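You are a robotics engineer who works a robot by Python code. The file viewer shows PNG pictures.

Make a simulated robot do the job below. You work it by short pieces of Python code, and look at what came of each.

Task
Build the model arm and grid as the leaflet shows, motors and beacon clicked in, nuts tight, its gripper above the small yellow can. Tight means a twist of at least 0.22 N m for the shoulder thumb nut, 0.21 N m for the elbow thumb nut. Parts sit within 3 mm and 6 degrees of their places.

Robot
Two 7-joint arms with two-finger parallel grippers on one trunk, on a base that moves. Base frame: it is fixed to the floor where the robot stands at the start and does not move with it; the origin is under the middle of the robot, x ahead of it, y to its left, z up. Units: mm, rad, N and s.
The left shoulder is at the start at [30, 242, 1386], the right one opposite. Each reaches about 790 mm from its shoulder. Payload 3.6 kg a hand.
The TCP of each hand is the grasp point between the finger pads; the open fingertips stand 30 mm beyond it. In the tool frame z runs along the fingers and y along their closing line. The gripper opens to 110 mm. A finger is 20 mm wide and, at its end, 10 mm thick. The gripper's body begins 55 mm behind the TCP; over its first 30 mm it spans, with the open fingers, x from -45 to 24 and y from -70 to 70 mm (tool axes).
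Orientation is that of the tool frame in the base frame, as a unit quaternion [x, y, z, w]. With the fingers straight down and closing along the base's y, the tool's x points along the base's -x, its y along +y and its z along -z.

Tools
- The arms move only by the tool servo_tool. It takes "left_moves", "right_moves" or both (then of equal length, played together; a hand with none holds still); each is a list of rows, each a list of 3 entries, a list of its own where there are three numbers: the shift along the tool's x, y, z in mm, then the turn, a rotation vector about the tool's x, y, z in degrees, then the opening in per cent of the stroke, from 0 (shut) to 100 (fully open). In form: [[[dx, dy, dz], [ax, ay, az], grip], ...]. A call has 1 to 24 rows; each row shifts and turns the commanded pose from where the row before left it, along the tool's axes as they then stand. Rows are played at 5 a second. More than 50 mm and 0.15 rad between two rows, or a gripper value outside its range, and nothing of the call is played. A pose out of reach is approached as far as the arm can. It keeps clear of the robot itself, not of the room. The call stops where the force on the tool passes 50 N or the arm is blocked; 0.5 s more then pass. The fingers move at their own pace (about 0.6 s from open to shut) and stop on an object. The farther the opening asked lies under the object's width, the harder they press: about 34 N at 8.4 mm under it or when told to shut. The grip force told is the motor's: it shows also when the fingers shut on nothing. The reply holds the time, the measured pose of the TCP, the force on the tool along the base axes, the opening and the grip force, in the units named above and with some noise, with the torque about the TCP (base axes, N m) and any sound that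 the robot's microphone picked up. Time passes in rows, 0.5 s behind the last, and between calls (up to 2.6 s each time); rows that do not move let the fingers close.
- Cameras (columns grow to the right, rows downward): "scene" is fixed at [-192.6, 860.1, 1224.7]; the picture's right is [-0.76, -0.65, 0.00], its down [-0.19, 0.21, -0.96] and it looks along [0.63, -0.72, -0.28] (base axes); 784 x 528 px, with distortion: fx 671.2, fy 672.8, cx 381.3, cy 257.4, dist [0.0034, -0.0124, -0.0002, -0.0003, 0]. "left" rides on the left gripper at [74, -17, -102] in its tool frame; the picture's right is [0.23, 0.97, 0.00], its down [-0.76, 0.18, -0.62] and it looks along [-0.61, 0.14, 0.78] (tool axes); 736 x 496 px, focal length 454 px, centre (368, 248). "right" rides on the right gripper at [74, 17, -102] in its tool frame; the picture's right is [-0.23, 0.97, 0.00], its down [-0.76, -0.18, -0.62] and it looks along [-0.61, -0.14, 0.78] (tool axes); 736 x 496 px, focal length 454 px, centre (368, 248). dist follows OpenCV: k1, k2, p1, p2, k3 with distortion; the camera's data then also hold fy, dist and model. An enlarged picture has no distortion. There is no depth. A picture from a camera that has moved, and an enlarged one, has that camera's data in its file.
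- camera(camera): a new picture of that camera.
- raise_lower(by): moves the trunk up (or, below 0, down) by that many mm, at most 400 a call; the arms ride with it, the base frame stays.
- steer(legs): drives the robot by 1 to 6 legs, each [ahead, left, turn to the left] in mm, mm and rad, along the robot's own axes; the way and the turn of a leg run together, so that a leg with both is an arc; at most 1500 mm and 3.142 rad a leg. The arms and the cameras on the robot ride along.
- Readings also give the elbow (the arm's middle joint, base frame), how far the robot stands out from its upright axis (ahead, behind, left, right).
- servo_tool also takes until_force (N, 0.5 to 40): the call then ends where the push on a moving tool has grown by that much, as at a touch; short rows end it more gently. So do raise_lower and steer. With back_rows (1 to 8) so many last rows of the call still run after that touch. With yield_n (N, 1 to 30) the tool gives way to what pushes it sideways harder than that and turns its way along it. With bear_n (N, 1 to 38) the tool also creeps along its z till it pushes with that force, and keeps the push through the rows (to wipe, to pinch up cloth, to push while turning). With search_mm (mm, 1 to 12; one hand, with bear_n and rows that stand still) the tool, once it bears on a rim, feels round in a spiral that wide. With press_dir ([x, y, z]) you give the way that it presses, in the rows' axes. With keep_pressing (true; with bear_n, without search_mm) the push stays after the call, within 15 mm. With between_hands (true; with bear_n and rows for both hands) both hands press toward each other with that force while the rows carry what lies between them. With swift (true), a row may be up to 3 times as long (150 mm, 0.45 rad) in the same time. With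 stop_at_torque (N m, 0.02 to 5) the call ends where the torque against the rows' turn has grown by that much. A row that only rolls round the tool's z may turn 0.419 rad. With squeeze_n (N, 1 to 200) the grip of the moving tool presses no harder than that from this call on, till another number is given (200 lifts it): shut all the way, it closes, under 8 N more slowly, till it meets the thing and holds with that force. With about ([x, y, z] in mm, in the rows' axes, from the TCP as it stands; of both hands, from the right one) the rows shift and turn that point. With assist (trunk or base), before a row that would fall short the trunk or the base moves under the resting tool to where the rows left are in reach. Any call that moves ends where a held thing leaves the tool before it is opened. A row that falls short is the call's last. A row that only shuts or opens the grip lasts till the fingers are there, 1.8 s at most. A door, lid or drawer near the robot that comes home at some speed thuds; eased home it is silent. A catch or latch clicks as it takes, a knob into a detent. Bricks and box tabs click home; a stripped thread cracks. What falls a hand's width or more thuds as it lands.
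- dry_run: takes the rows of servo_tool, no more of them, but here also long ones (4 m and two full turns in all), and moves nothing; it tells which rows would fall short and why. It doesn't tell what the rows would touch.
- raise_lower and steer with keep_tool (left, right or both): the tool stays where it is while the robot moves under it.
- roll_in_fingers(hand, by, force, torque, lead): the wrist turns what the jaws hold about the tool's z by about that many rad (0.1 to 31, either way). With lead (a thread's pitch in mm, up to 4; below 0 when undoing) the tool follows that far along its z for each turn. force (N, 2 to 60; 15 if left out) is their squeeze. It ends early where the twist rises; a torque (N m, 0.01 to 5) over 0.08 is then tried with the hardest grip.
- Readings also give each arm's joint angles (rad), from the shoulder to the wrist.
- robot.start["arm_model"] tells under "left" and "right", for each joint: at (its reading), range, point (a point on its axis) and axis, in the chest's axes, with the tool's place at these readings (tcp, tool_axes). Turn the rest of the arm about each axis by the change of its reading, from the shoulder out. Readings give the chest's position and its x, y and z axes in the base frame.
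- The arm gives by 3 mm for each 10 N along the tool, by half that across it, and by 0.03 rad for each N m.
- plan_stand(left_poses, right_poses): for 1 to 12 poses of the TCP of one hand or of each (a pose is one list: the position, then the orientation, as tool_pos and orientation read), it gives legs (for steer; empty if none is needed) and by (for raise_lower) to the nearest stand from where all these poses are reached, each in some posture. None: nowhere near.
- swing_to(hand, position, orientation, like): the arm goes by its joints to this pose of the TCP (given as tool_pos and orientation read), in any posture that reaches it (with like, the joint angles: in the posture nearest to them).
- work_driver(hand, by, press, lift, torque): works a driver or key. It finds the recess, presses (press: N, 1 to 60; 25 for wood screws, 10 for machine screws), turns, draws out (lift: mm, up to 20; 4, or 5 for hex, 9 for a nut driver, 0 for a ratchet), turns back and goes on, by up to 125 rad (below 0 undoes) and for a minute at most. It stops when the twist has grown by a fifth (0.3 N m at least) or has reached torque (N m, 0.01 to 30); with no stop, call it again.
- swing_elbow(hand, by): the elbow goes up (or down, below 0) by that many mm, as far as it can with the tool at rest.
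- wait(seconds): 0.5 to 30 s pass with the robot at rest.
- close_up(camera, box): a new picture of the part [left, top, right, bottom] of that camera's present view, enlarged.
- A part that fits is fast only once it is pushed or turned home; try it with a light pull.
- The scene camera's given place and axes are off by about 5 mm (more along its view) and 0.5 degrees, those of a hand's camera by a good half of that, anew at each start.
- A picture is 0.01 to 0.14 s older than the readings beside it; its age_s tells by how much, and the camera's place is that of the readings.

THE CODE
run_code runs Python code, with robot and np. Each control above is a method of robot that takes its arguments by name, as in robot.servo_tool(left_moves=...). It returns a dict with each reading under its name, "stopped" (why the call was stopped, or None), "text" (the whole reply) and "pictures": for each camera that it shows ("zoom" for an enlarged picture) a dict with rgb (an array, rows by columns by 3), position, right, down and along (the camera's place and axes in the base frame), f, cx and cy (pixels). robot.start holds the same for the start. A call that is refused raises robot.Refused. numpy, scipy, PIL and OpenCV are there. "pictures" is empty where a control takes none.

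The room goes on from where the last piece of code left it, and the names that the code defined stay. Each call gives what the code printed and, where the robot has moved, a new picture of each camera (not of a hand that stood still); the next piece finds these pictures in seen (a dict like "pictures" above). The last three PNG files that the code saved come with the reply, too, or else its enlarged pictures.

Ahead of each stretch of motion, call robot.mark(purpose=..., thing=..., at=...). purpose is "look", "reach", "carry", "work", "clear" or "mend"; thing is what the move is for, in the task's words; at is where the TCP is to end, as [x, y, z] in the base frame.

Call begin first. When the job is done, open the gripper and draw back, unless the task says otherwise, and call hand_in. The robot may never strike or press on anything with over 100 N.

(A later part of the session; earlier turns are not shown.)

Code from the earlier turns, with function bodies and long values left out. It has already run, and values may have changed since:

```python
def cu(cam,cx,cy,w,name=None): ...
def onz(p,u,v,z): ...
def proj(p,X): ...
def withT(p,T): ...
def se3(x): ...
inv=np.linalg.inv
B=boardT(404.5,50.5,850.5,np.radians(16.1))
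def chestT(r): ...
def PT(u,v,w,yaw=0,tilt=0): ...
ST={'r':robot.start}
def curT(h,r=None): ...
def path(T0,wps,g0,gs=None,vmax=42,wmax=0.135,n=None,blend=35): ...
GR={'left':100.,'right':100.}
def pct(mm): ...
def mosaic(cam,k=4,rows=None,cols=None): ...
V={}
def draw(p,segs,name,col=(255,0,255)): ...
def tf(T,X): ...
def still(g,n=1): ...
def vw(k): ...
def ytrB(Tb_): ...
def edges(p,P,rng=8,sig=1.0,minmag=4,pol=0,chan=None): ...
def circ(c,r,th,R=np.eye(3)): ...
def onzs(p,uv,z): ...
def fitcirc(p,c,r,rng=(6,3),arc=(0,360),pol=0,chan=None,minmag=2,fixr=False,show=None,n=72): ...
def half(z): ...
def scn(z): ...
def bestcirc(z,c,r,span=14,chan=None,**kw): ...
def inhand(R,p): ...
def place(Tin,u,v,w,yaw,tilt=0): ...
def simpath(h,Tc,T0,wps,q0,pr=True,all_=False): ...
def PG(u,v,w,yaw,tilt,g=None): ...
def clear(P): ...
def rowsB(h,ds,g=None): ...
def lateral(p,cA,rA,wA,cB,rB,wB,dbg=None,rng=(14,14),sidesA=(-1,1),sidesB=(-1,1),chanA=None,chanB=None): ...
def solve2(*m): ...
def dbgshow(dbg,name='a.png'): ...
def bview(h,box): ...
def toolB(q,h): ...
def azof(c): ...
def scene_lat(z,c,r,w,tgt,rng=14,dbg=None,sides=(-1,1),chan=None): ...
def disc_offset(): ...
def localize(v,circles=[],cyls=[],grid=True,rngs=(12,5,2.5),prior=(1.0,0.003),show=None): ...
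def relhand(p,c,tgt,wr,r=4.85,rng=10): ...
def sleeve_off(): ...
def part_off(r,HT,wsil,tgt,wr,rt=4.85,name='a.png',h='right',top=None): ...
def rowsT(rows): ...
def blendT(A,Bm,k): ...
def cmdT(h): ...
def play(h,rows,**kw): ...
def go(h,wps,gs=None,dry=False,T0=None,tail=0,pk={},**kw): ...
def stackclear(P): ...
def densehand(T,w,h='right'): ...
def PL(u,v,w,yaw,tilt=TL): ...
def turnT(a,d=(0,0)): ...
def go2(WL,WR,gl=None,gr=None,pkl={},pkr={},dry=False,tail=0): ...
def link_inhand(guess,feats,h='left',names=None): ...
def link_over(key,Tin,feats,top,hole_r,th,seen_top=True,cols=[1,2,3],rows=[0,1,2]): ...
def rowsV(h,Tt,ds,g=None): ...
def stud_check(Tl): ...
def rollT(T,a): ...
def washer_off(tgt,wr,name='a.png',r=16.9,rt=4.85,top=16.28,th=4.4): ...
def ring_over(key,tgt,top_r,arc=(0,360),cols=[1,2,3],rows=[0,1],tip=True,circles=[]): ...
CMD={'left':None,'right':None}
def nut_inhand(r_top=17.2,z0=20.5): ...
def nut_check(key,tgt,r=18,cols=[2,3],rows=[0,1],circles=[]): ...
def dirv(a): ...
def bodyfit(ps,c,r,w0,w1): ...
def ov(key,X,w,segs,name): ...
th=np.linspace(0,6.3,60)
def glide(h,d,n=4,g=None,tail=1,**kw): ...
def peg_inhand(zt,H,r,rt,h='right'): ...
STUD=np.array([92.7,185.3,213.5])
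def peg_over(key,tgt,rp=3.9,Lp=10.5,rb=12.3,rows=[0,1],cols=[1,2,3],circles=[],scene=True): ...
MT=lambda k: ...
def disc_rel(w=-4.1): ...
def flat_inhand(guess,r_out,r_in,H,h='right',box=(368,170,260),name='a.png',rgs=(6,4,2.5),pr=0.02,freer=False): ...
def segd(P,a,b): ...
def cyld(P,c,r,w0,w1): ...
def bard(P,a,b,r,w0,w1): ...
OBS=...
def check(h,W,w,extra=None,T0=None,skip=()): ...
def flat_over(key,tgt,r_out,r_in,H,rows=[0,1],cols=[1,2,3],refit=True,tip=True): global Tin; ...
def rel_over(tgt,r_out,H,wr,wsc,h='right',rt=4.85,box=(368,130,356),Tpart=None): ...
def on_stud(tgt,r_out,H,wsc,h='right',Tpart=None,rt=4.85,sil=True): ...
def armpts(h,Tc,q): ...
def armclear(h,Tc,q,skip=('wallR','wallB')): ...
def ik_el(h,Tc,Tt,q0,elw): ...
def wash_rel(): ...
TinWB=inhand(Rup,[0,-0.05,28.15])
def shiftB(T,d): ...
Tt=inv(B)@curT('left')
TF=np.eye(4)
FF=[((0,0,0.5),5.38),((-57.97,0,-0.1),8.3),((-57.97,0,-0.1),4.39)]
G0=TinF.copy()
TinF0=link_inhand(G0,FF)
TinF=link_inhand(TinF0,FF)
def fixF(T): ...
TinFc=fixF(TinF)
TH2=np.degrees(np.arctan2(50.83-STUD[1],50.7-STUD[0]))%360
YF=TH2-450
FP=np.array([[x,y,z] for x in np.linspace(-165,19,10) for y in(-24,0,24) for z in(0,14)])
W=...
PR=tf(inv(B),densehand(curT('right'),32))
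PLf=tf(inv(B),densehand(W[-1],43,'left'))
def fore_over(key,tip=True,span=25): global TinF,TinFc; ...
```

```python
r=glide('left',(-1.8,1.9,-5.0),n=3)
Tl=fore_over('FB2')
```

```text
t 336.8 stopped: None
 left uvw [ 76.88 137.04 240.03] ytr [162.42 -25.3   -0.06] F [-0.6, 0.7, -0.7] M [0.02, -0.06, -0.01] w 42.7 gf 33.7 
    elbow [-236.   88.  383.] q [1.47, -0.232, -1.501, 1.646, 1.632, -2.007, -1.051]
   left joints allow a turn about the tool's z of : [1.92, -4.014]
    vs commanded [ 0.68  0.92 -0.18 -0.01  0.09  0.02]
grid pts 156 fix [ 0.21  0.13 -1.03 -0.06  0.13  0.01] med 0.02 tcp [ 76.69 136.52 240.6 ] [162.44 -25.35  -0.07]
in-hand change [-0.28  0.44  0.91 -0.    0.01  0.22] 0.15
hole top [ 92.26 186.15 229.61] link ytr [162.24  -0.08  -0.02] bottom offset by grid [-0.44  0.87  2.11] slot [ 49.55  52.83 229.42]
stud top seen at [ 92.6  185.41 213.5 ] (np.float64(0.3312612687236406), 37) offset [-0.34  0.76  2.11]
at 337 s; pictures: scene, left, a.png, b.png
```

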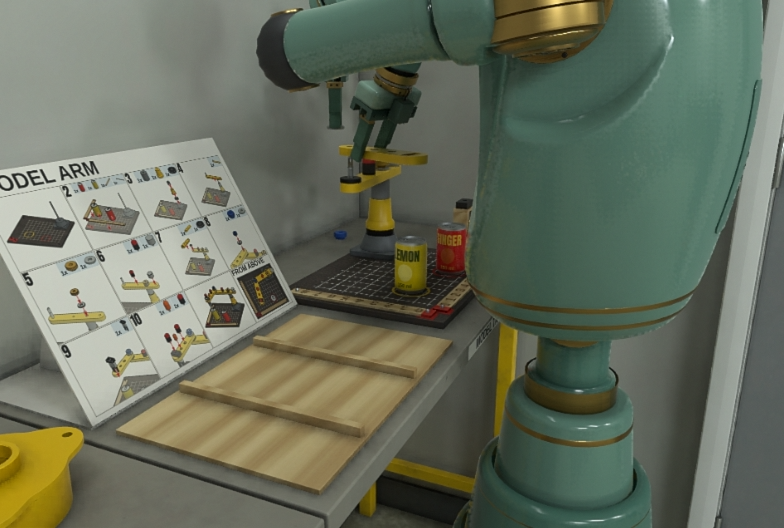

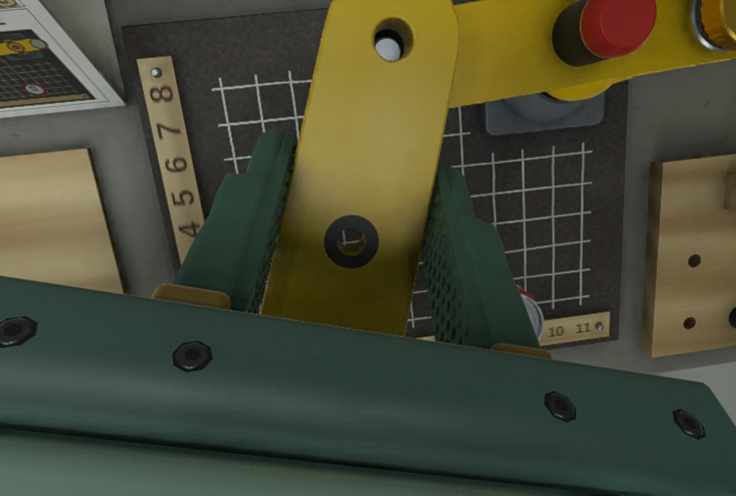

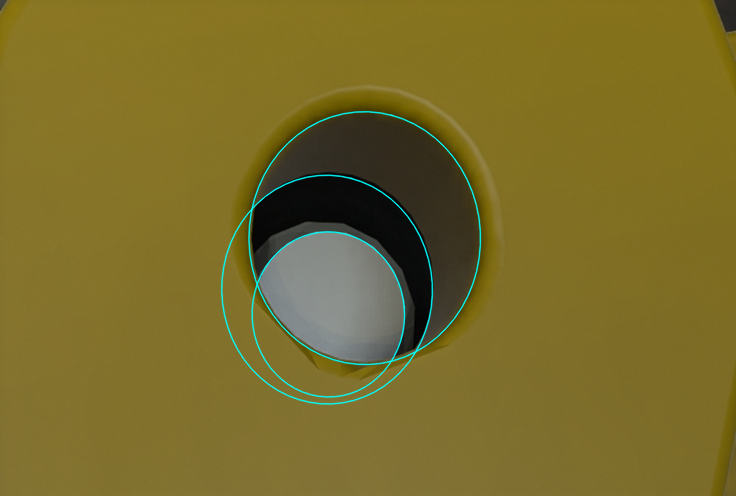

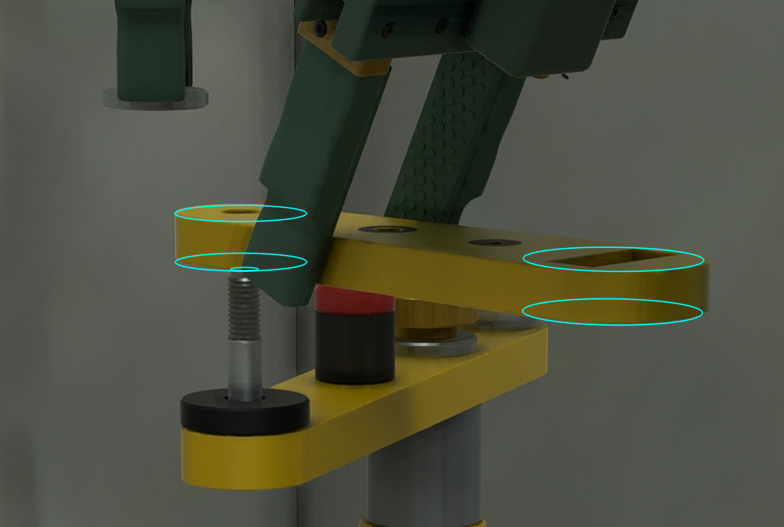

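```python
r=play('left',rowsB('left',[(0.25,-0.55,-1.0),(0,0,-1.5),(0,0,-2),(0,0,-3),(0,0,-4),(0,0,-4),(0,0,-3),(0,0,-1.5)]),until_force=4)
Tl=fore_over('FB3')
```

```text
t 338.9 stopped: None
 left uvw [ 75.99 136.15 219.73] ytr [162.29 -25.32  -0.08] F [-1.6, -0.6, -1.0] M [0.0, -0.01, 0.0] w 42.7 gf 34.2 
    elbow [-236.   87.  368.] q [1.429, -0.227, -1.532, 1.639, 1.574, -1.974, -1.07]
   left joints allow a turn about the tool's z of : [1.92, -4.014]
    vs commanded [-0.2  -0.29 -0.14 -0.04  0.09  0.13]
grid pts 168 fix [ 0.36  0.23 -0.16 -0.06  0.05  0.12] med 0.03 tcp [ 76.79 136.28 220.61] [162.39 -25.33  -0.06]
in-hand change [-0.32 -0.01  1.17  0.   -0.02 -0.26] 0.15
hole top [ 91.96 185.98 209.34] link ytr [162.66  -0.03  -0.01] bottom offset by grid [ -0.74   0.69 -18.16] slot [ 50.24  52.34 209.27]
stud top seen at [ 92.6  185.46 213.5 ] (np.float64(0.5473526885665961), 71) offset [ -0.64   0.53 -18.16]
at 339 s; pictures: scene, left, a.png, b.png
```

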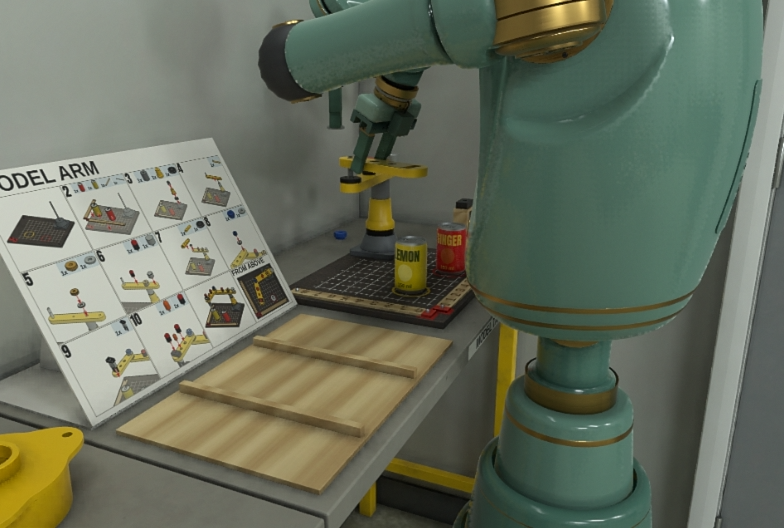

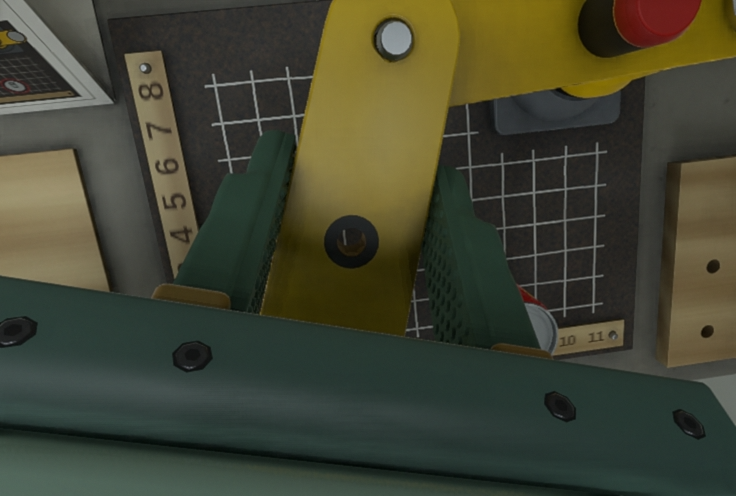

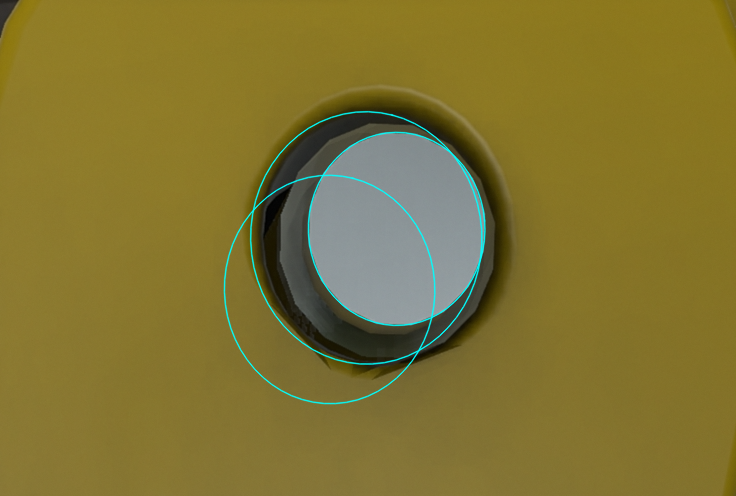

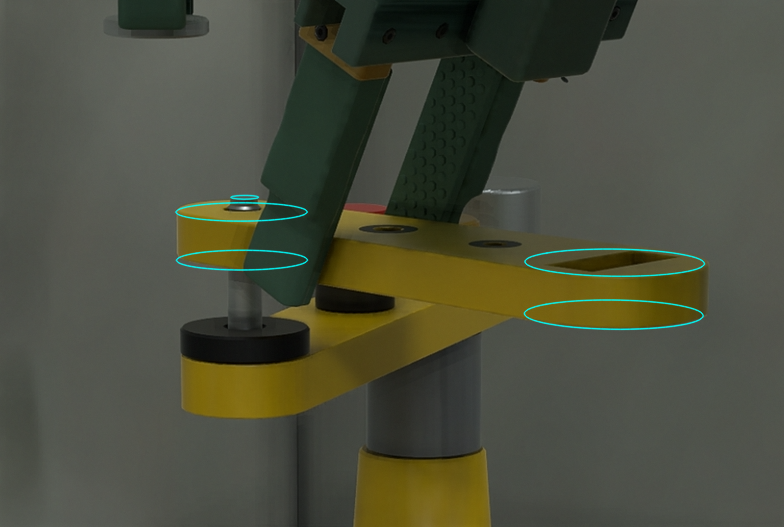

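```python
r=play('left',rowsB('left',[(0.4,-0.6,-0.5),(0,0,-1.2),(0,0,-1.8),(0,0,-3),(0,0,-4),(0,0,-4),(0,0,-2.5),(0,0,-1.5),(0,0,-1.0)]),until_force=4)
Tl=fore_over('FB4',span=12)
```

```text
t 341.0 stopped: None
 left uvw [ 77.76 135.85 200.93] ytr [162.39 -25.41  -0.18] F [-1.4, 0.0, 0.0] M [0.03, -0.01, 0.06] w 42.7 gf 34.0 
    elbow [-232.   83.  357.] q [1.391, -0.227, -1.562, 1.627, 1.52, -1.941, -1.084]
   left joints allow a turn about the tool's z of : [1.92, -4.189]
    vs commanded [ 0.81  0.99 -0.43  0.11  0.15  0.01]
grid pts 174 fix [-0.04 -0.26  0.57  0.07  0.12  0.01] med 0.03 tcp [ 77.41 135.98 201.63] [162.48 -25.34  -0.11]
in-hand change [-0.45  0.56  1.64 -0.   -0.03  0.26] 0.22
hole top [ 92.99 185.43 189.9 ] link ytr [162.26  -0.03  -0.05] bottom offset by grid [  0.28   0.14 -37.6 ] slot [ 50.32  52.09 189.83]
stud top seen at [ 92.66 185.51 213.5 ] (np.float64(0.6743851349891222), 62) offset [  0.31  -0.08 -37.6 ]
at 341 s; pictures: scene, left, a.png, b.png
```

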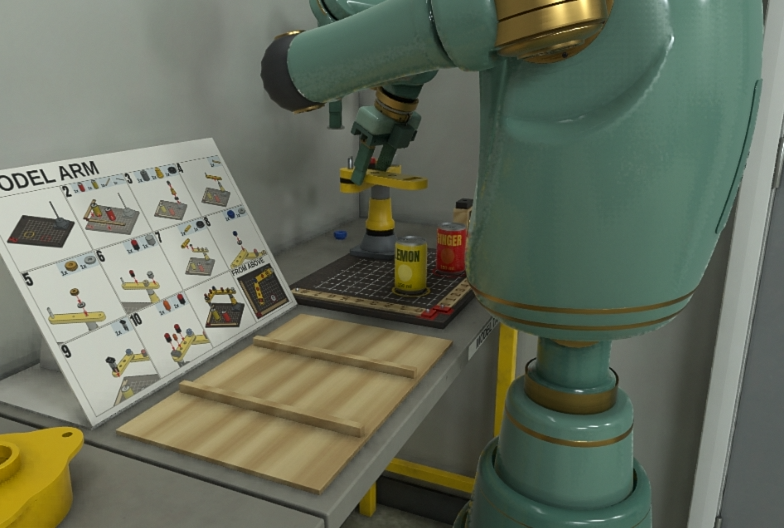

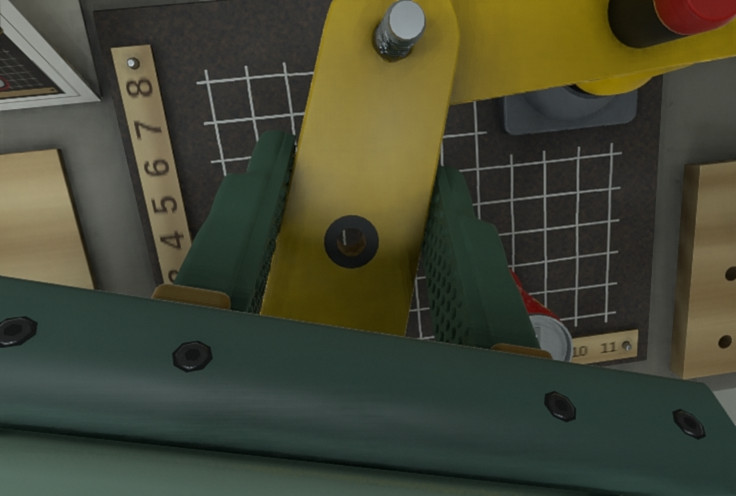

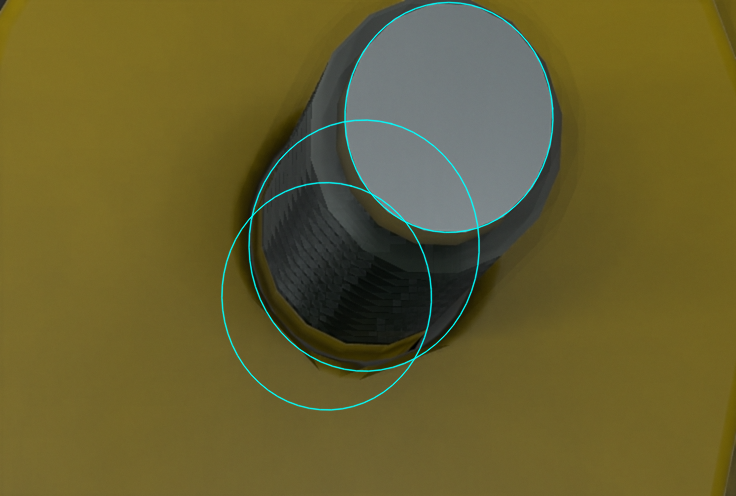

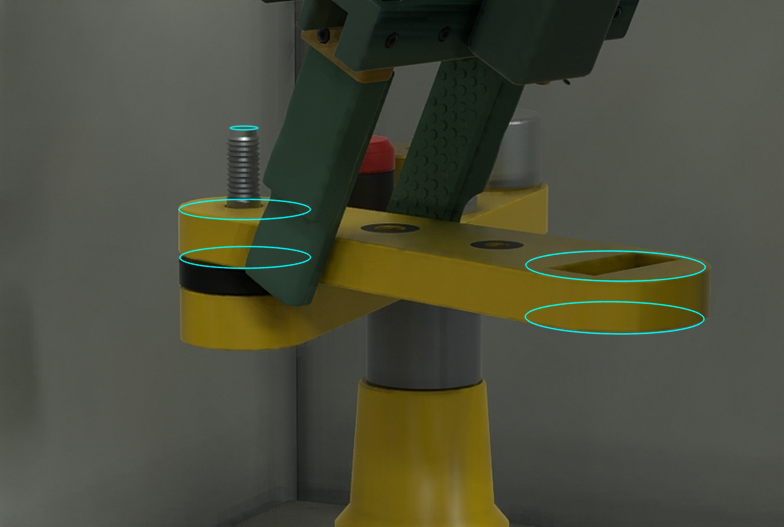

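```python
GW=182.5
for tl,dd in ((-30,146),(-34,145),(-38,143)):
    Tg=PL(*(STUD[:2]+dd*dirv(TH2)),GW,YF,tl); print(tl,end=' '); go('left',[Tg],[pct(56)],dry=True)
    PLf=tf(inv(B),densehand(Tg,50,'left')); 
    print('   apart',[round(np.linalg.norm(tf(inv(B),densehand(PT(*STUD[:2],230,y_),48))[:,None]-PLf[None],axis=2).min()) for y_ in range(-90,91,15)])
# width of the forearm at its slot end, from the earlier picture on the tray
q=vw('L11'); sh=[]
print(fitcirc(q,(-253.2,121.3,19.5),24,(14,6,3),arc=(-85,-10),show=sh),fitcirc(q,(-253.2,121.3,19.5),24,(14,6,3),arc=(20,90),show=sh))
for sg in (-1,1):
    P=np.c_[np.linspace(-320,-262,20),121.3+sg*np.linspace(21.8,23.8,20),np.full(20,19.5)]; e,nn,ii=edges(q,P,10); X=onzs(q,e,19.5); print(sg,np.polyfit(X[:,0]+253.2,X[:,1],1))
print([onz(q,*(np.array(proj(q,np.array([-300,121,20.])))+(np.array(p_)-[500,335])*1.7),20).round(1) for p_ in ((346,499),(498,532),(471,592),(326,558))])
```

```text
-30 4 rows; left hand would fall short: row 3, 4 (row 3: the arm would meet the robot's body; short by 14.0 mm and 0.017 rad; the last pose is in reach with the trunk moved by -150.0 mm; with assist the robot looks for a place from which the rows are in reach)
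   apart [43, 43, 45, 19, 12, 10, 12, 21, 41, 42, 42, 45, 37]
-34 4 rows; left hand would fall short: row 3, 4 (row 3: the arm would meet the robot's body; short by 21.0 mm and 0.035 rad; the last pose is in reach with the trunk moved by -150.0 mm; with assist the robot looks for a place from which the rows are in reach)
   apart [52, 52, 51, 26, 16, 13, 13, 24, 47, 51, 51, 54, 45]
-38 4 rows; left hand would fall short: row 3, 4 (row 3: the arm would meet the robot's body; short by 26.0 mm and 0.052 rad; the last pose is in reach with the trunk moved by -200.0 mm; with assist the robot looks for a place from which the rows are in reach)
   apart [60, 61, 58, 33, 23, 19, 17, 27, 53, 60, 60, 62, 54]
(array([-249.21,  116.15,   19.5 ]), np.float64(20.147574190007504), np.float64(0.35014137628702713), 24) (array([-242.6 ,  140.25,   19.5 ]), np.float64(0.31752872118210806), np.float64(0.03219055292925471), 72)
-1 [-0.05 95.69]
code182:10: RankWarning: Polyfit may be poorly conditioned
  P=np.c_[np.linspace(-320,-262,20),121.3+sg*np.linspace(21.8,23.8,20),np.full(20,19.5)]; e,nn,ii=edges(q,P,10); X=onzs(q,e,19.5); print(sg,np.polyfit(X[:,0]+253.2,X[:,1],1))
1 [-1.08 72.11]
[array([-259. ,  103.3,   20. ]), array([-258.9,  139.6,   20. ]), array([-242.8,  140.2,   20. ]), array([-243.9,  103.9,   20. ])]
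at 341 s; pictures: scene
```

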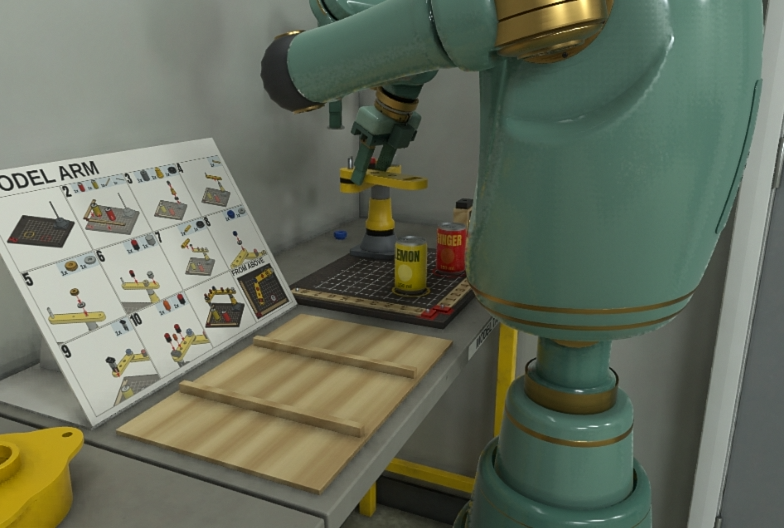

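```python
CT=np.array([-10,0,32.]); dF=dirv(TH2); nF=dirv(TH2-90); YS2=YF+90; print(nF,YS2)
def stopT(gap,w=179.,d=125): return PG(*(STUD[:2]+d*dF+(24.4+gap)*nF),w,YS2,35,CT)
Tin=TinWB.copy()
OBS['fore']=lambda P:bard(P,STUD,STUD[:2]+140*dF,25,168,190)
WL=[PL(73,128,228,YF,-25),PL(15,95,238,YF+45,5),stopT(20,195),stopT(5)]
WR=[cmdT('right'),place(Tin,150,235,245,25),place(Tin,*STUD[:2],236,25),place(Tin,*STUD[:2],223,25)]
check('left',WL[1:],20,T0=WL[0]); check('right',WR,32)
Tc=chestT(ST['r']); simpath('left',Tc,curT('left'),WL,ST['r']['left_joint angles'])
r=go2(WL,WR[1:],[pct(56),pct(30),pct(4),pct(4)],None,dry=True)
a,_=path(cmdT('left'),WL,0); b,_=path(cmdT('right'),WR[1:],0,n=len(a))
print([round(np.linalg.norm(densehand(x,40,'left')[:,None]-densehand(y,32)[None],axis=2).min()) for x,y in zip(a,b)])
PLf=densehand(stopT(0),4,'left'); print([round(np.linalg.norm(densehand(PT(*STUD[:2],230,y_),48)[:,None]-PLf[None],axis=2).min()) for y_ in range(-120,121,15)])
```

```text
[-0.95  0.3 ] -107.34553285017324
left {'stud': 44, 'fore': 6}
right {'link': 53, 'mot': 44, 'stud': 13, 'fore': 31}
left end q [ 1.23  0.25 -1.39  1.91  1.84 -1.41 -0.  ] max err 0.0 elbow [-384.   66.  312.] max elbow u -236 max|q7| 1.04 max q4 1.92
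18 rows every row is in reach
[72, 72, 73, 75, 79, 71, 61, 53, 48, 47, 44, 40, 35, 31, 32, 35, 37, 33]
[19, 28, 36, 17, 10, 10, 17, 37, 24, 19, 21, 21, 14, 15, 23, 31, 36]
at 341 s; pictures: scene
```

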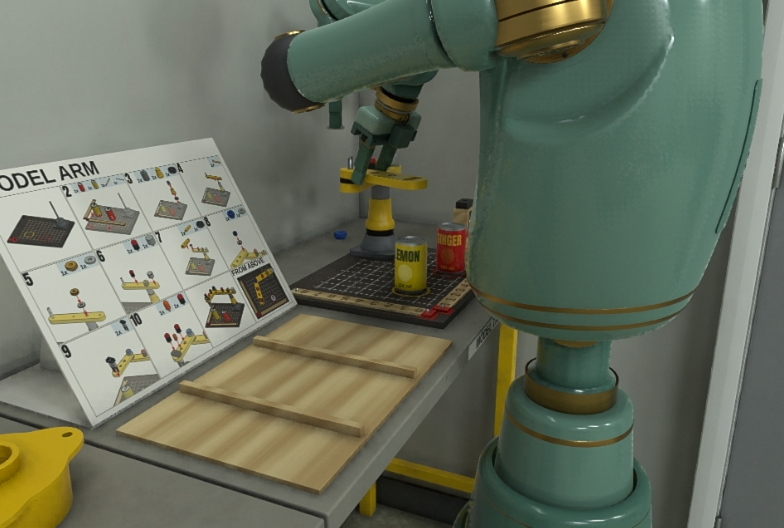

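```python
def stopT(gap,w=179.,d=132,tl=55,dy=0): return PG(*(STUD[:2]+d*dF+(19+6*d/140+gap)*nF),w,YS2+dy,tl,CT)
RS=[densehand(PT(*STUD[:2],230,y_),48) for y_ in range(-180,180,15)]
for tl,dy in ((50,0),(55,0),(60,0),(55,8),(65,0)):
    Tg=stopT(0,tl=tl,dy=dy); PLf=densehand(Tg,4,'left'); print(tl,dy,min(round(np.linalg.norm(P_[:,None]-PLf[None],axis=2).min()) for P_ in RS),end=' ')
    WL=[PL(73,128,228,YF,-25),PL(15,85,238,YF+45,10),stopT(22,195,tl=tl,dy=dy),stopT(5,tl=tl,dy=dy)]
    simpath('left',Tc,curT('left'),WL,ST['r']['left_joint angles']); check('left',WL[1:],20,T0=WL[0]); go('left',WL,dry=True)
```

```text
50 0 32 left end q [ 1.    0.35 -1.26  1.93  1.85 -1.26 -0.27] max err 0.0 elbow [-412.   27.  259.] max elbow u -236 max|q7| 1.04 max q4 1.94
left {'stud': 44, 'fore': 6}
19 rows; every row is in reach
55 0 38 left end q [ 0.95  0.37 -1.23  1.91  1.88 -1.21 -0.38] max err 0.0 elbow [-417.   15.  247.] max elbow u -236 max|q7| 1.04 max q4 1.93
left {'stud': 44, 'fore': 6}
19 rows; every row is in reach
60 0 45 left end q [ 0.89  0.39 -1.2   1.89  1.93 -1.16 -0.5 ] max err 0.0 elbow [-421.    3.  235.] max elbow u -236 max|q7| 1.04 max q4 1.91
left {'stud': 44, 'fore': 6}
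20 rows; every row is in reach
55 8 47 left end q [ 0.9   0.41 -1.23  2.01  1.68 -1.13 -0.2 ] max err 0.0 elbow [-427.    3.  239.] max elbow u -236 max|q7| 1.04 max q4 2.03
left {'stud': 44, 'fore': 5}
20 rows; every row is in reach
65 0 52 left end q [ 0.83  0.39 -1.17  1.86  2.   -1.12 -0.62] max err 0.0 elbow [-422.   -9.  224.] max elbow u -236 max|q7| 1.04 max q4 1.88
left {'stud': 44, 'fore': 6}
20 rows; every row is in reach
at 341 s; pictures: scene
```

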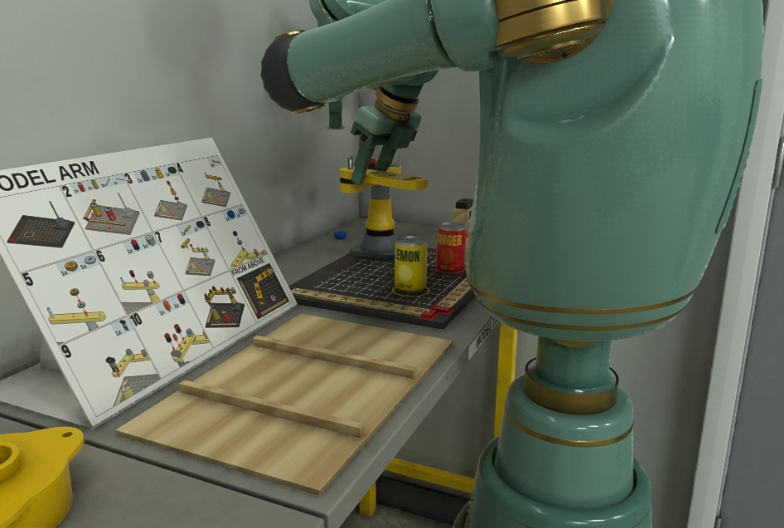

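```python
WL=[PL(73,128,228,YF,-25),PL(-10,70,245,YF+50,12)]
WR=[place(Tin,175,255,250,25),place(Tin,*STUD[:2],238,25),place(Tin,*STUD[:2],223,25)]
a,_=path(cmdT('left'),WL,0); b,_=path(cmdT('right'),WR,0,n=len(a))
ap=[round(np.linalg.norm(densehand(x,40,'left')[:,None]-densehand(y,32)[None],axis=2).min()) for x,y in zip(a,b)]; print(ap); assert min(ap)>30
robot.mark(purpose='clear',thing='forearm link',at=WL[-1][:3,3].tolist())
r=play('left',rowsB('left',[(0,0,-1.5)],pct(55))); CMD['left']=None
robot.mark(purpose='carry',thing='washer',at=WR[-1][:3,3].tolist())
r=go2(WL,WR,[pct(55),pct(20)],None,tail=1)
```

```text
[69, 63, 60, 58, 58, 51, 36, 24, 16, 19, 24]
Traceback (most recent call last):
  File "code185", line 4, in <module>
    ap=[round(np.linalg.norm(densehand(x,40,'left')[:,None]-densehand(y,32)[None],axis=2).min()) for x,y in zip(a,b)]; print(ap); assert min(ap)>30
                                                                                                                                         ^^^^^^^^^^
AssertionError
at 341 s; pictures: none, as the robot has not moved
```

```python
WL=[PL(73,128,228,YF,-25),PL(-60,62,238,YF+55,15)]
WR=[place(Tin,180,258,250,28),place(Tin,*STUD[:2],238,32),place(Tin,*STUD[:2],223,32)]
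a,_=path(cmdT('left'),WL,0); b,_=path(cmdT('right'),WR,0,n=len(a))
ap=[round(np.linalg.norm(densehand(x,40,'left')[:,None]-densehand(y,32)[None],axis=2).min()) for x,y in zip(a,b)]; print(ap); assert min(ap)>30
d_=go2(WL,WR,dry=True); assert 'every row' in d_['text']
robot.mark(purpose='clear',thing='forearm link',at=WL[-1][:3,3].tolist())
r=play('left',rowsB('left',[(0,0,-1.5)],pct(55))); CMD['left']=None
robot.mark(purpose='carry',thing='washer',at=WR[-1][:3,3].tolist())
r=go2(WL,WR,[pct(55),pct(20)],None,tail=1)
V['W1']=mosaic('right',rows=[0,1,2]); Tt=localize(V['W1']); c=(Tt@Tin)[:3,3]; print('offset by grid',c-STUD,ytrB(Tt@Tin))
off,c=rel_over(STUD,16.9,4.2,(193,200),(196,208),rt=4.7)
```

```text
[69, 67, 70, 73, 76, 65, 59, 58, 60, 62, 67, 71]
12 rows every row is in reach
t 341.7 stopped: None
 left uvw [ 77.36 137.01 197.93] ytr [162.39 -25.41  -0.18] F [-0.4, 1.5, 0.5] M [0.03, 0.01, -0.03] w 54.4 gf 0.0 
    elbow [-234.   82.  356.] q [1.386, -0.225, -1.564, 1.621, 1.511, -1.936, -1.091]
   left joints allow a turn about the tool's z of : [1.92, -4.189]
    vs commanded [0.85 0.01 1.46 0.08 0.11 0.01]
t 344.9 stopped: None
 left uvw [-65.33  62.79 257.49] ytr [-142.05   15.03   -0.06] F [0.4, -0.2, 0.3] M [0.04, 0.0, 0.01] w 20.0 gf 0.0 
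    elbow [-384.   89.  410.] q [1.545, 0.243, -1.454, 1.97, 2.297, -1.838, -0.264]
 right uvw [ 93.84 185.55 251.33] ytr [32.09  0.02  0.28] F [0.8, 0.3, 0.2] M [0.04, -0.04, 0.01] w 31.9 gf 33.7 
    elbow [362.  79. 436.] q [1.644, 0.838, -1.55, 2.042, 2.213, -1.936, 1.365]
   left joints allow a turn about the tool's z of : [3.316, -4.189]
   right joints allow a turn about the tool's z of : [2.094, -4.887]
grid pts 24 fix [-0.44  0.11  0.24 -0.04 -0.09 -0.01] med 0.04 tcp [ 94.71 185.02 251.94] [31.93  0.    0.13]
offset by grid [ 2.   -0.29 10.29] [31.93  0.09 -0.14]
   scene radius 16.94 offset -1.25
   scene radius 4.38 offset 0.32
Traceback (most recent call last):
  File "code186", line 11, in <module>
    off,c=rel_over(STUD,16.9,4.2,(193,200),(196,208),rt=4.7)
          ~~~~~~~~^^^^^^^^^^^^^^^^^^^^^^^^^^^^^^^^^^^^^^^^^^
  File "code163", line 7, in rel_over
    dbgshow(dbg,'a.png'); off=solve2(m1,m2); print(' part',c,ytrB(Tp),'hand lateral',round(m2[1],2),'rod r',round(hb*np.linalg.norm(tgt[:2]-o[:2]),2),'offset',off); return off,c
                              ~~~~~~^^^^^^^
  File "code72", line 19, in solve2
    def solve2(*m): return np.linalg.lstsq(np.array([x[0] for x in m]),np.array([x[1] for x in m]),rcond=None)[0]
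                           ~~~~~~~~~~~~~~~^^^^^^^^^^^^^^^^^^^^^^^^^^^^^^^^^^^^^^^^^^^^^^^^^^^^^^^^^^^^^^^^^^^^
numpy.linalg.LinAlgError: SVD did not converge in Linear Least Squares
at 345 s; pictures: scene, right, left, a.png
```

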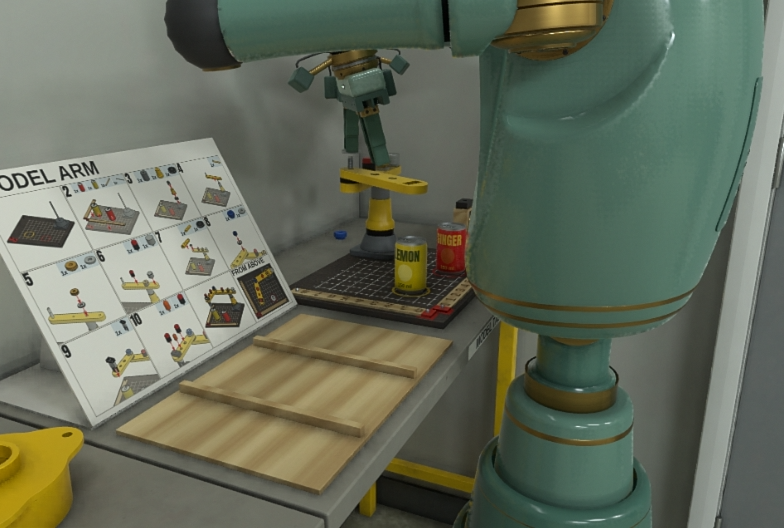

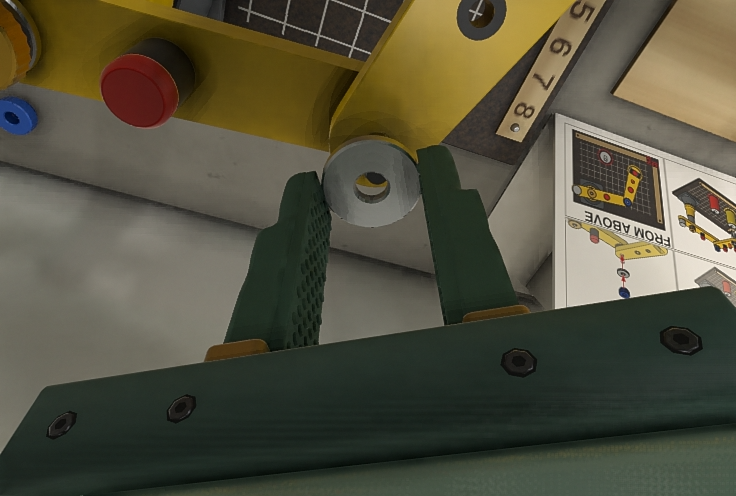

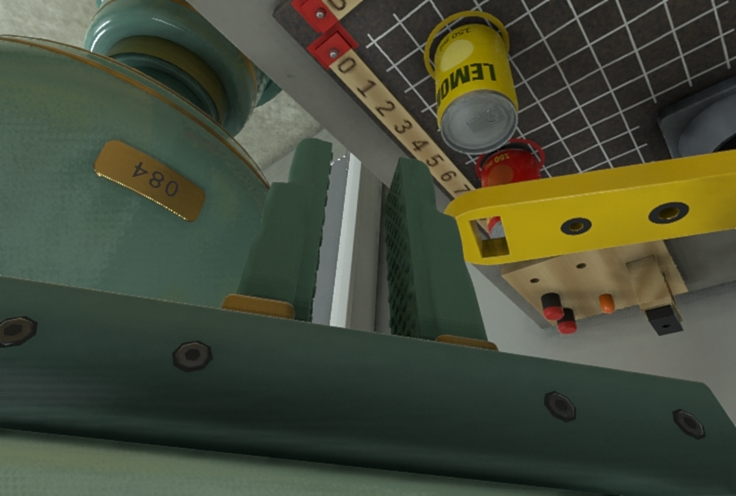

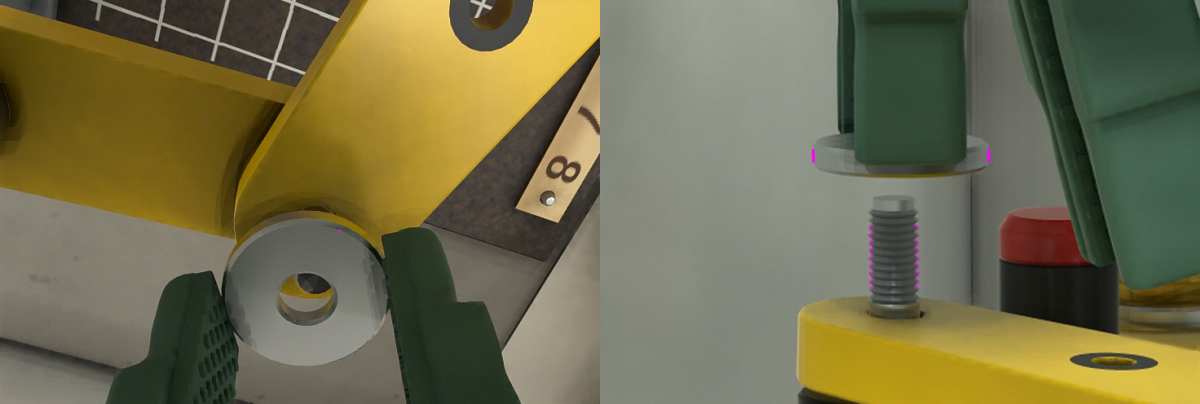

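```python
r=glide('right',(-1.7,0.45,-4.2),n=3)
def wash_over(key,r_out=16.9,H=4.2,top=16.28,tip=True):
    V[key]=mosaic('right',rows=[0,1],cols=[0,1,2,3]); Tt=localize(V[key]); c=(Tt@Tin)[:3,3]; print('offset by grid',c-STUD,ytrB(Tt@Tin))
    z=half(withT(cu('right',368,185,150),V[key]['T'])); sh=[(z,c,top,None)]; y=ytrB(Tt)[0]
    if tip:
        try: g=fitcirc(z,STUD,3.97,(14,5,3),arc=(y+20,y+160),show=sh,fixr=True,minmag=3); print('tip seen',g[0],g[2:],'offset',c-g[0])
        except Exception as e: print(e)
    uv=proj(vw('S0'),c-[0,0,10])/4; zs=scn(cu('scene',uv[0],uv[1],66)); dbg=[(z,proj(z,circ(s_[1],s_[2],th))) for s_ in sh[-1:]]
    m=scene_lat(zs,c,r_out,(c[2]-H+1,c[2]-1),STUD,rng=10,dbg=dbg); print('   minus stud 0.2:',round(m[1]-0.2,2),'predicted',round(m[0]@(c-STUD)[:2],2)); dbgshow(dbg,'a.png'); return Tt,c
Tt,c=wash_over('W2')
```

```text
t 345.8 stopped: None
 right uvw [ 93.27 186.85 246.63] ytr [32.09  0.02  0.28] F [-0.4, 0.2, 0.3] M [0.02, -0.01, 0.0] w 31.9 gf 33.4 
    elbow [361.  79. 434.] q [1.632, 0.829, -1.55, 2.033, 2.196, -1.927, 1.36]
   right joints allow a turn about the tool's z of : [2.094, -4.887]
    vs commanded [ 0.2  -2.18  0.35 -0.   -0.08 -0.07]
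grid pts 22 fix [-0.47 -0.17 -0.43  0.13 -0.05 -0.04] med 0.04 tcp [ 93.   187.55 246.55] [31.96 -0.16  0.22]
offset by grid [0.3  2.15 4.9 ] [31.96 -0.06 -0.05]
tip seen [ 92.45 185.87 213.5 ] (np.float64(0.21715917923493216), 70) offset [0.54 1.58 4.9 ]
   scene radius 16.96 offset 1.08
   minus stud 0.2: 0.88 predicted 1.78
at 346 s; pictures: scene, right, a.png
```

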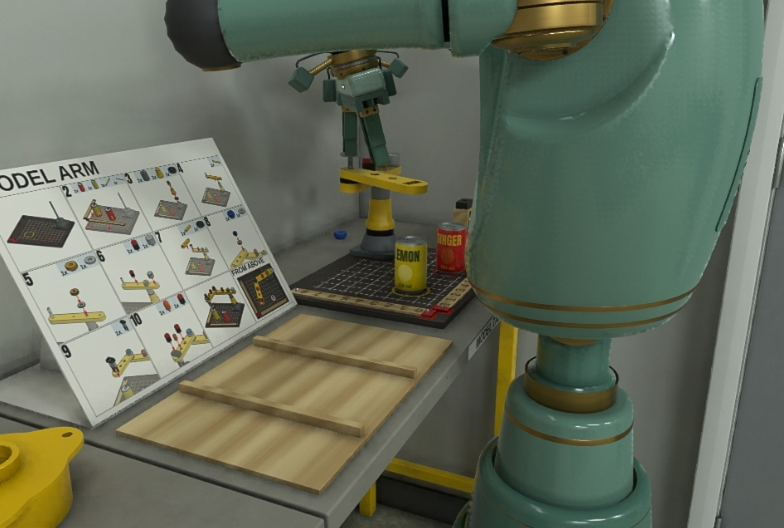

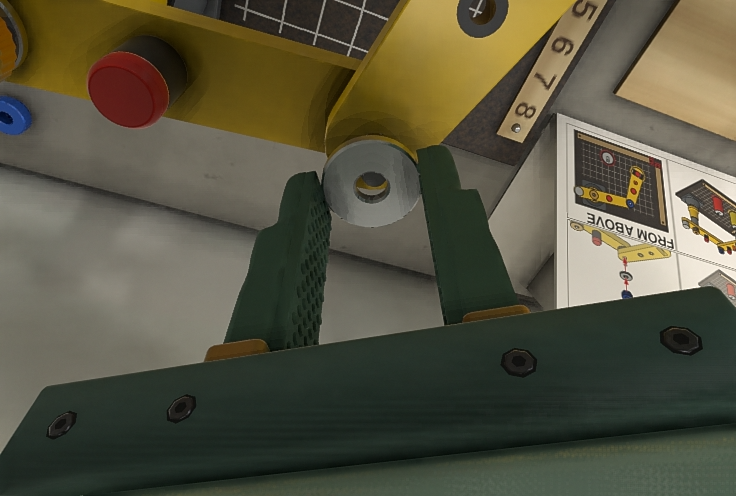

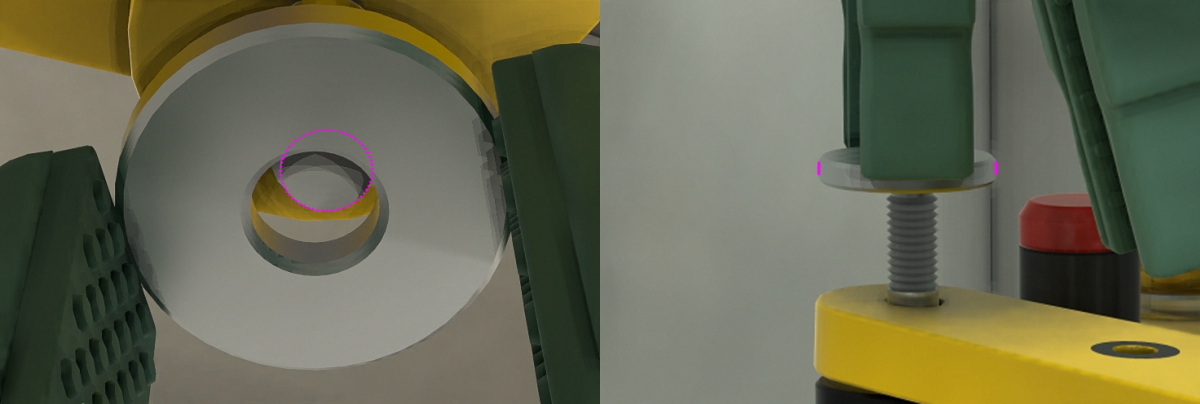

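```python
r=play('right',rowsB('right',[(-0.4,-0.9,0),(0,0,-0.8),(0,0,-1.5),(0,0,-2.5),(0,0,-4),(0,0,-4),(0,0,-4),(0,0,-2.5),(0,0,-1.5),(0,0,-1.2),(0,0,-1.0)]),until_force=3)
Tt,c=wash_over('W3',tip=False)
```

```text
t 348.6 stopped: stopped in row 11 (right hand): the force on the tool changed by as much as was asked; the commanded pose now lies on the row's line, as far along as the tool got
 right uvw [ 92.01 185.03 225.23] ytr [32.09  0.02  0.28] F [0.7, 0.0, -0.5] M [0.0, -0.02, -0.01] w 31.9 gf 33.5 
    elbow [360.  79. 421.] q [1.581, 0.829, -1.559, 2.039, 2.128, -1.892, 1.347]
   right joints allow a turn about the tool's z of : [2.094, -4.887]
   stopped in row 11 (right hand) : the force on the tool changed by as much as was asked; the commanded pose now lies on the row's line, as far along as the tool got
grid pts 29 fix [-0.15  0.31 -1.54 -0.03 -0.08  0.04] med 0.05 tcp [ 92.34 185.04 226.28] [31.99  0.03  0.19]
offset by grid [ -0.41  -0.27 -15.37] [31.99  0.13 -0.08]
   scene radius 16.85 offset -0.03
   minus stud 0.2: -0.23 predicted -0.06
at 349 s; pictures: scene, right, a.png
```

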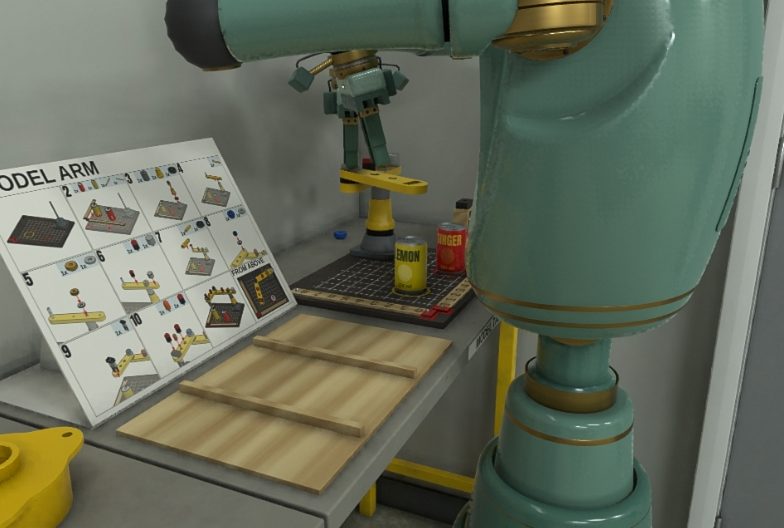

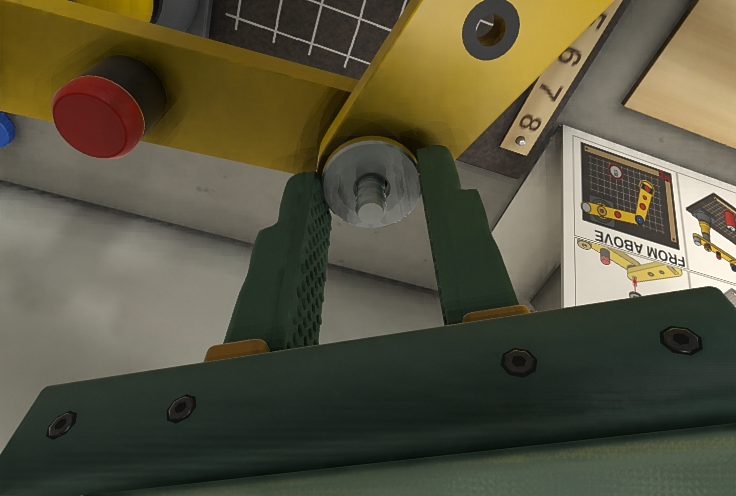

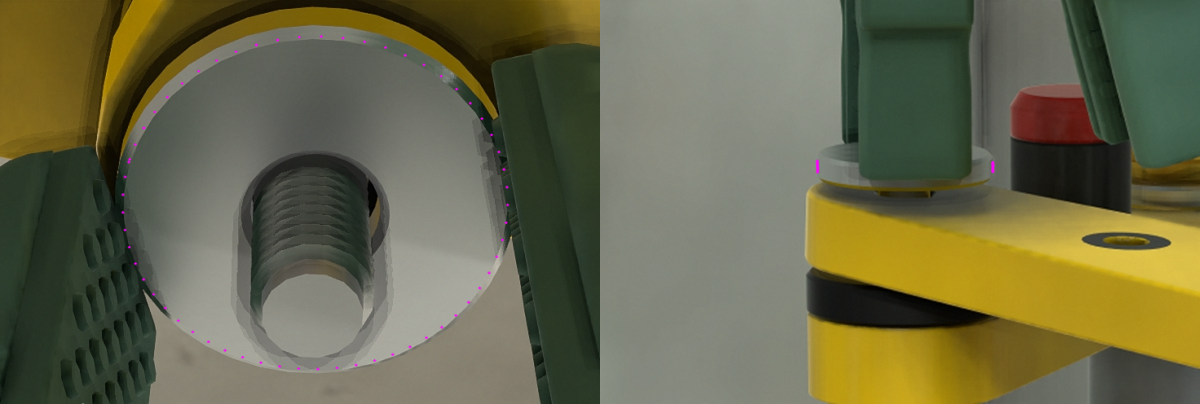

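```python
r=play('right',rowsB('right',[(0.35,0.15,0.1),(0,0,-0.7),(0,0,-0.7),(0,0,-0.6)]),until_force=3)
Tt,c=wash_over('W4',tip=False)
```

```text
t 350.0 stopped: stopped in row 4 (right hand): the force on the tool changed by as much as was asked; the commanded pose now lies on the row's line, as far along as the tool got
 right uvw [ 91.74 184.8  224.93] ytr [31.88  0.13 -0.03] F [1.4, -0.7, 0.5] M [0.01, -0.02, -0.01] w 31.9 gf 34.1 
    elbow [360.  79. 421.] q [1.581, 0.827, -1.559, 2.04, 2.126, -1.892, 1.351]
   right joints allow a turn about the tool's z of : [2.094, -4.887]
   stopped in row 4 (right hand) : the force on the tool changed by as much as was asked; the commanded pose now lies on the row's line, as far along as the tool got
grid pts 30 fix [ 0.72 -1.57 -0.19  0.03  0.05  0.01] med 0.04 tcp [ 91.78 184.9  225.88] [31.92  0.02  0.05]
offset by grid [ -0.91  -0.37 -15.77] [31.92  0.12 -0.22]
   scene radius 16.58 offset 0.27
   minus stud 0.2: 0.07 predicted 0.08
at 350 s; pictures: scene, a.png
```

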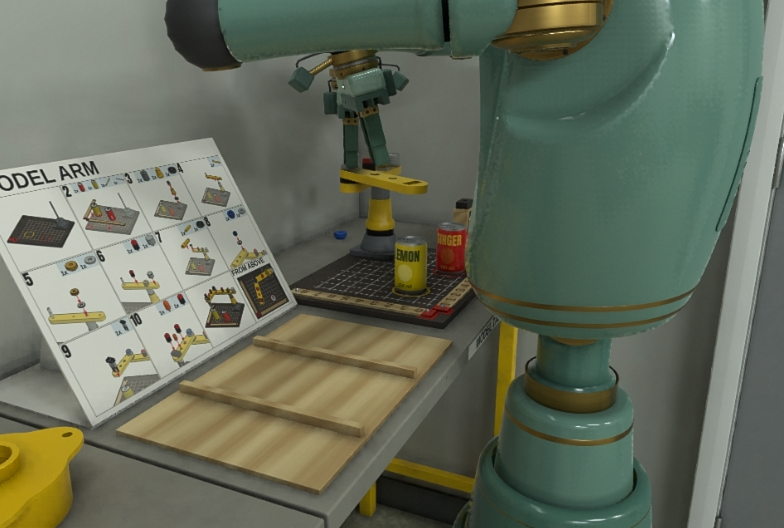

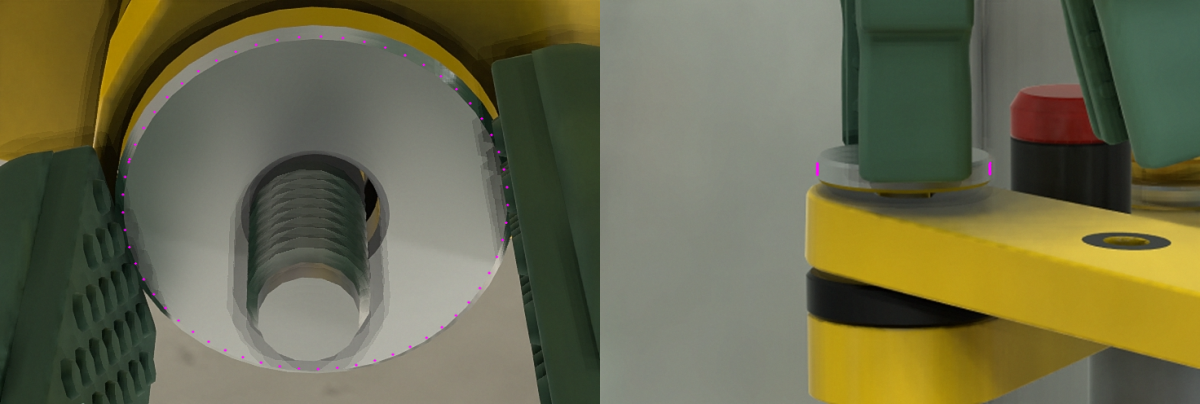

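```python
r=play('right',rowsB('right',[(0.8,0.35,0.5)])+still(GR['right'],1))
Tt,c=wash_over('W5',tip=False)
```

```text
t 350.5 stopped: None
 right uvw [ 91.93 185.47 225.13] ytr [31.98 -0.03  0.17] F [0.3, 0.6, -0.6] M [0.0, -0.01, -0.01] w 31.9 gf 33.5 
    elbow [361.  77. 420.] q [1.583, 0.829, -1.559, 2.037, 2.129, -1.892, 1.344]
   right joints allow a turn about the tool's z of : [2.094, -4.887]
    vs commanded [-0.59  0.35  0.3  -0.2   0.16 -0.1 ]
grid pts 29 fix [-1.97 -0.16 -0.3   0.05 -0.   -0.05] med 0.05 tcp [ 93.1  185.99 226.6 ] [32.03 -0.03  0.29]
offset by grid [  0.33   0.63 -15.05] [32.03  0.07  0.03]
   scene radius 16.58 offset 0.59
   minus stud 0.2: 0.39 predicted 0.41
at 351 s; pictures: scene, a.png
```

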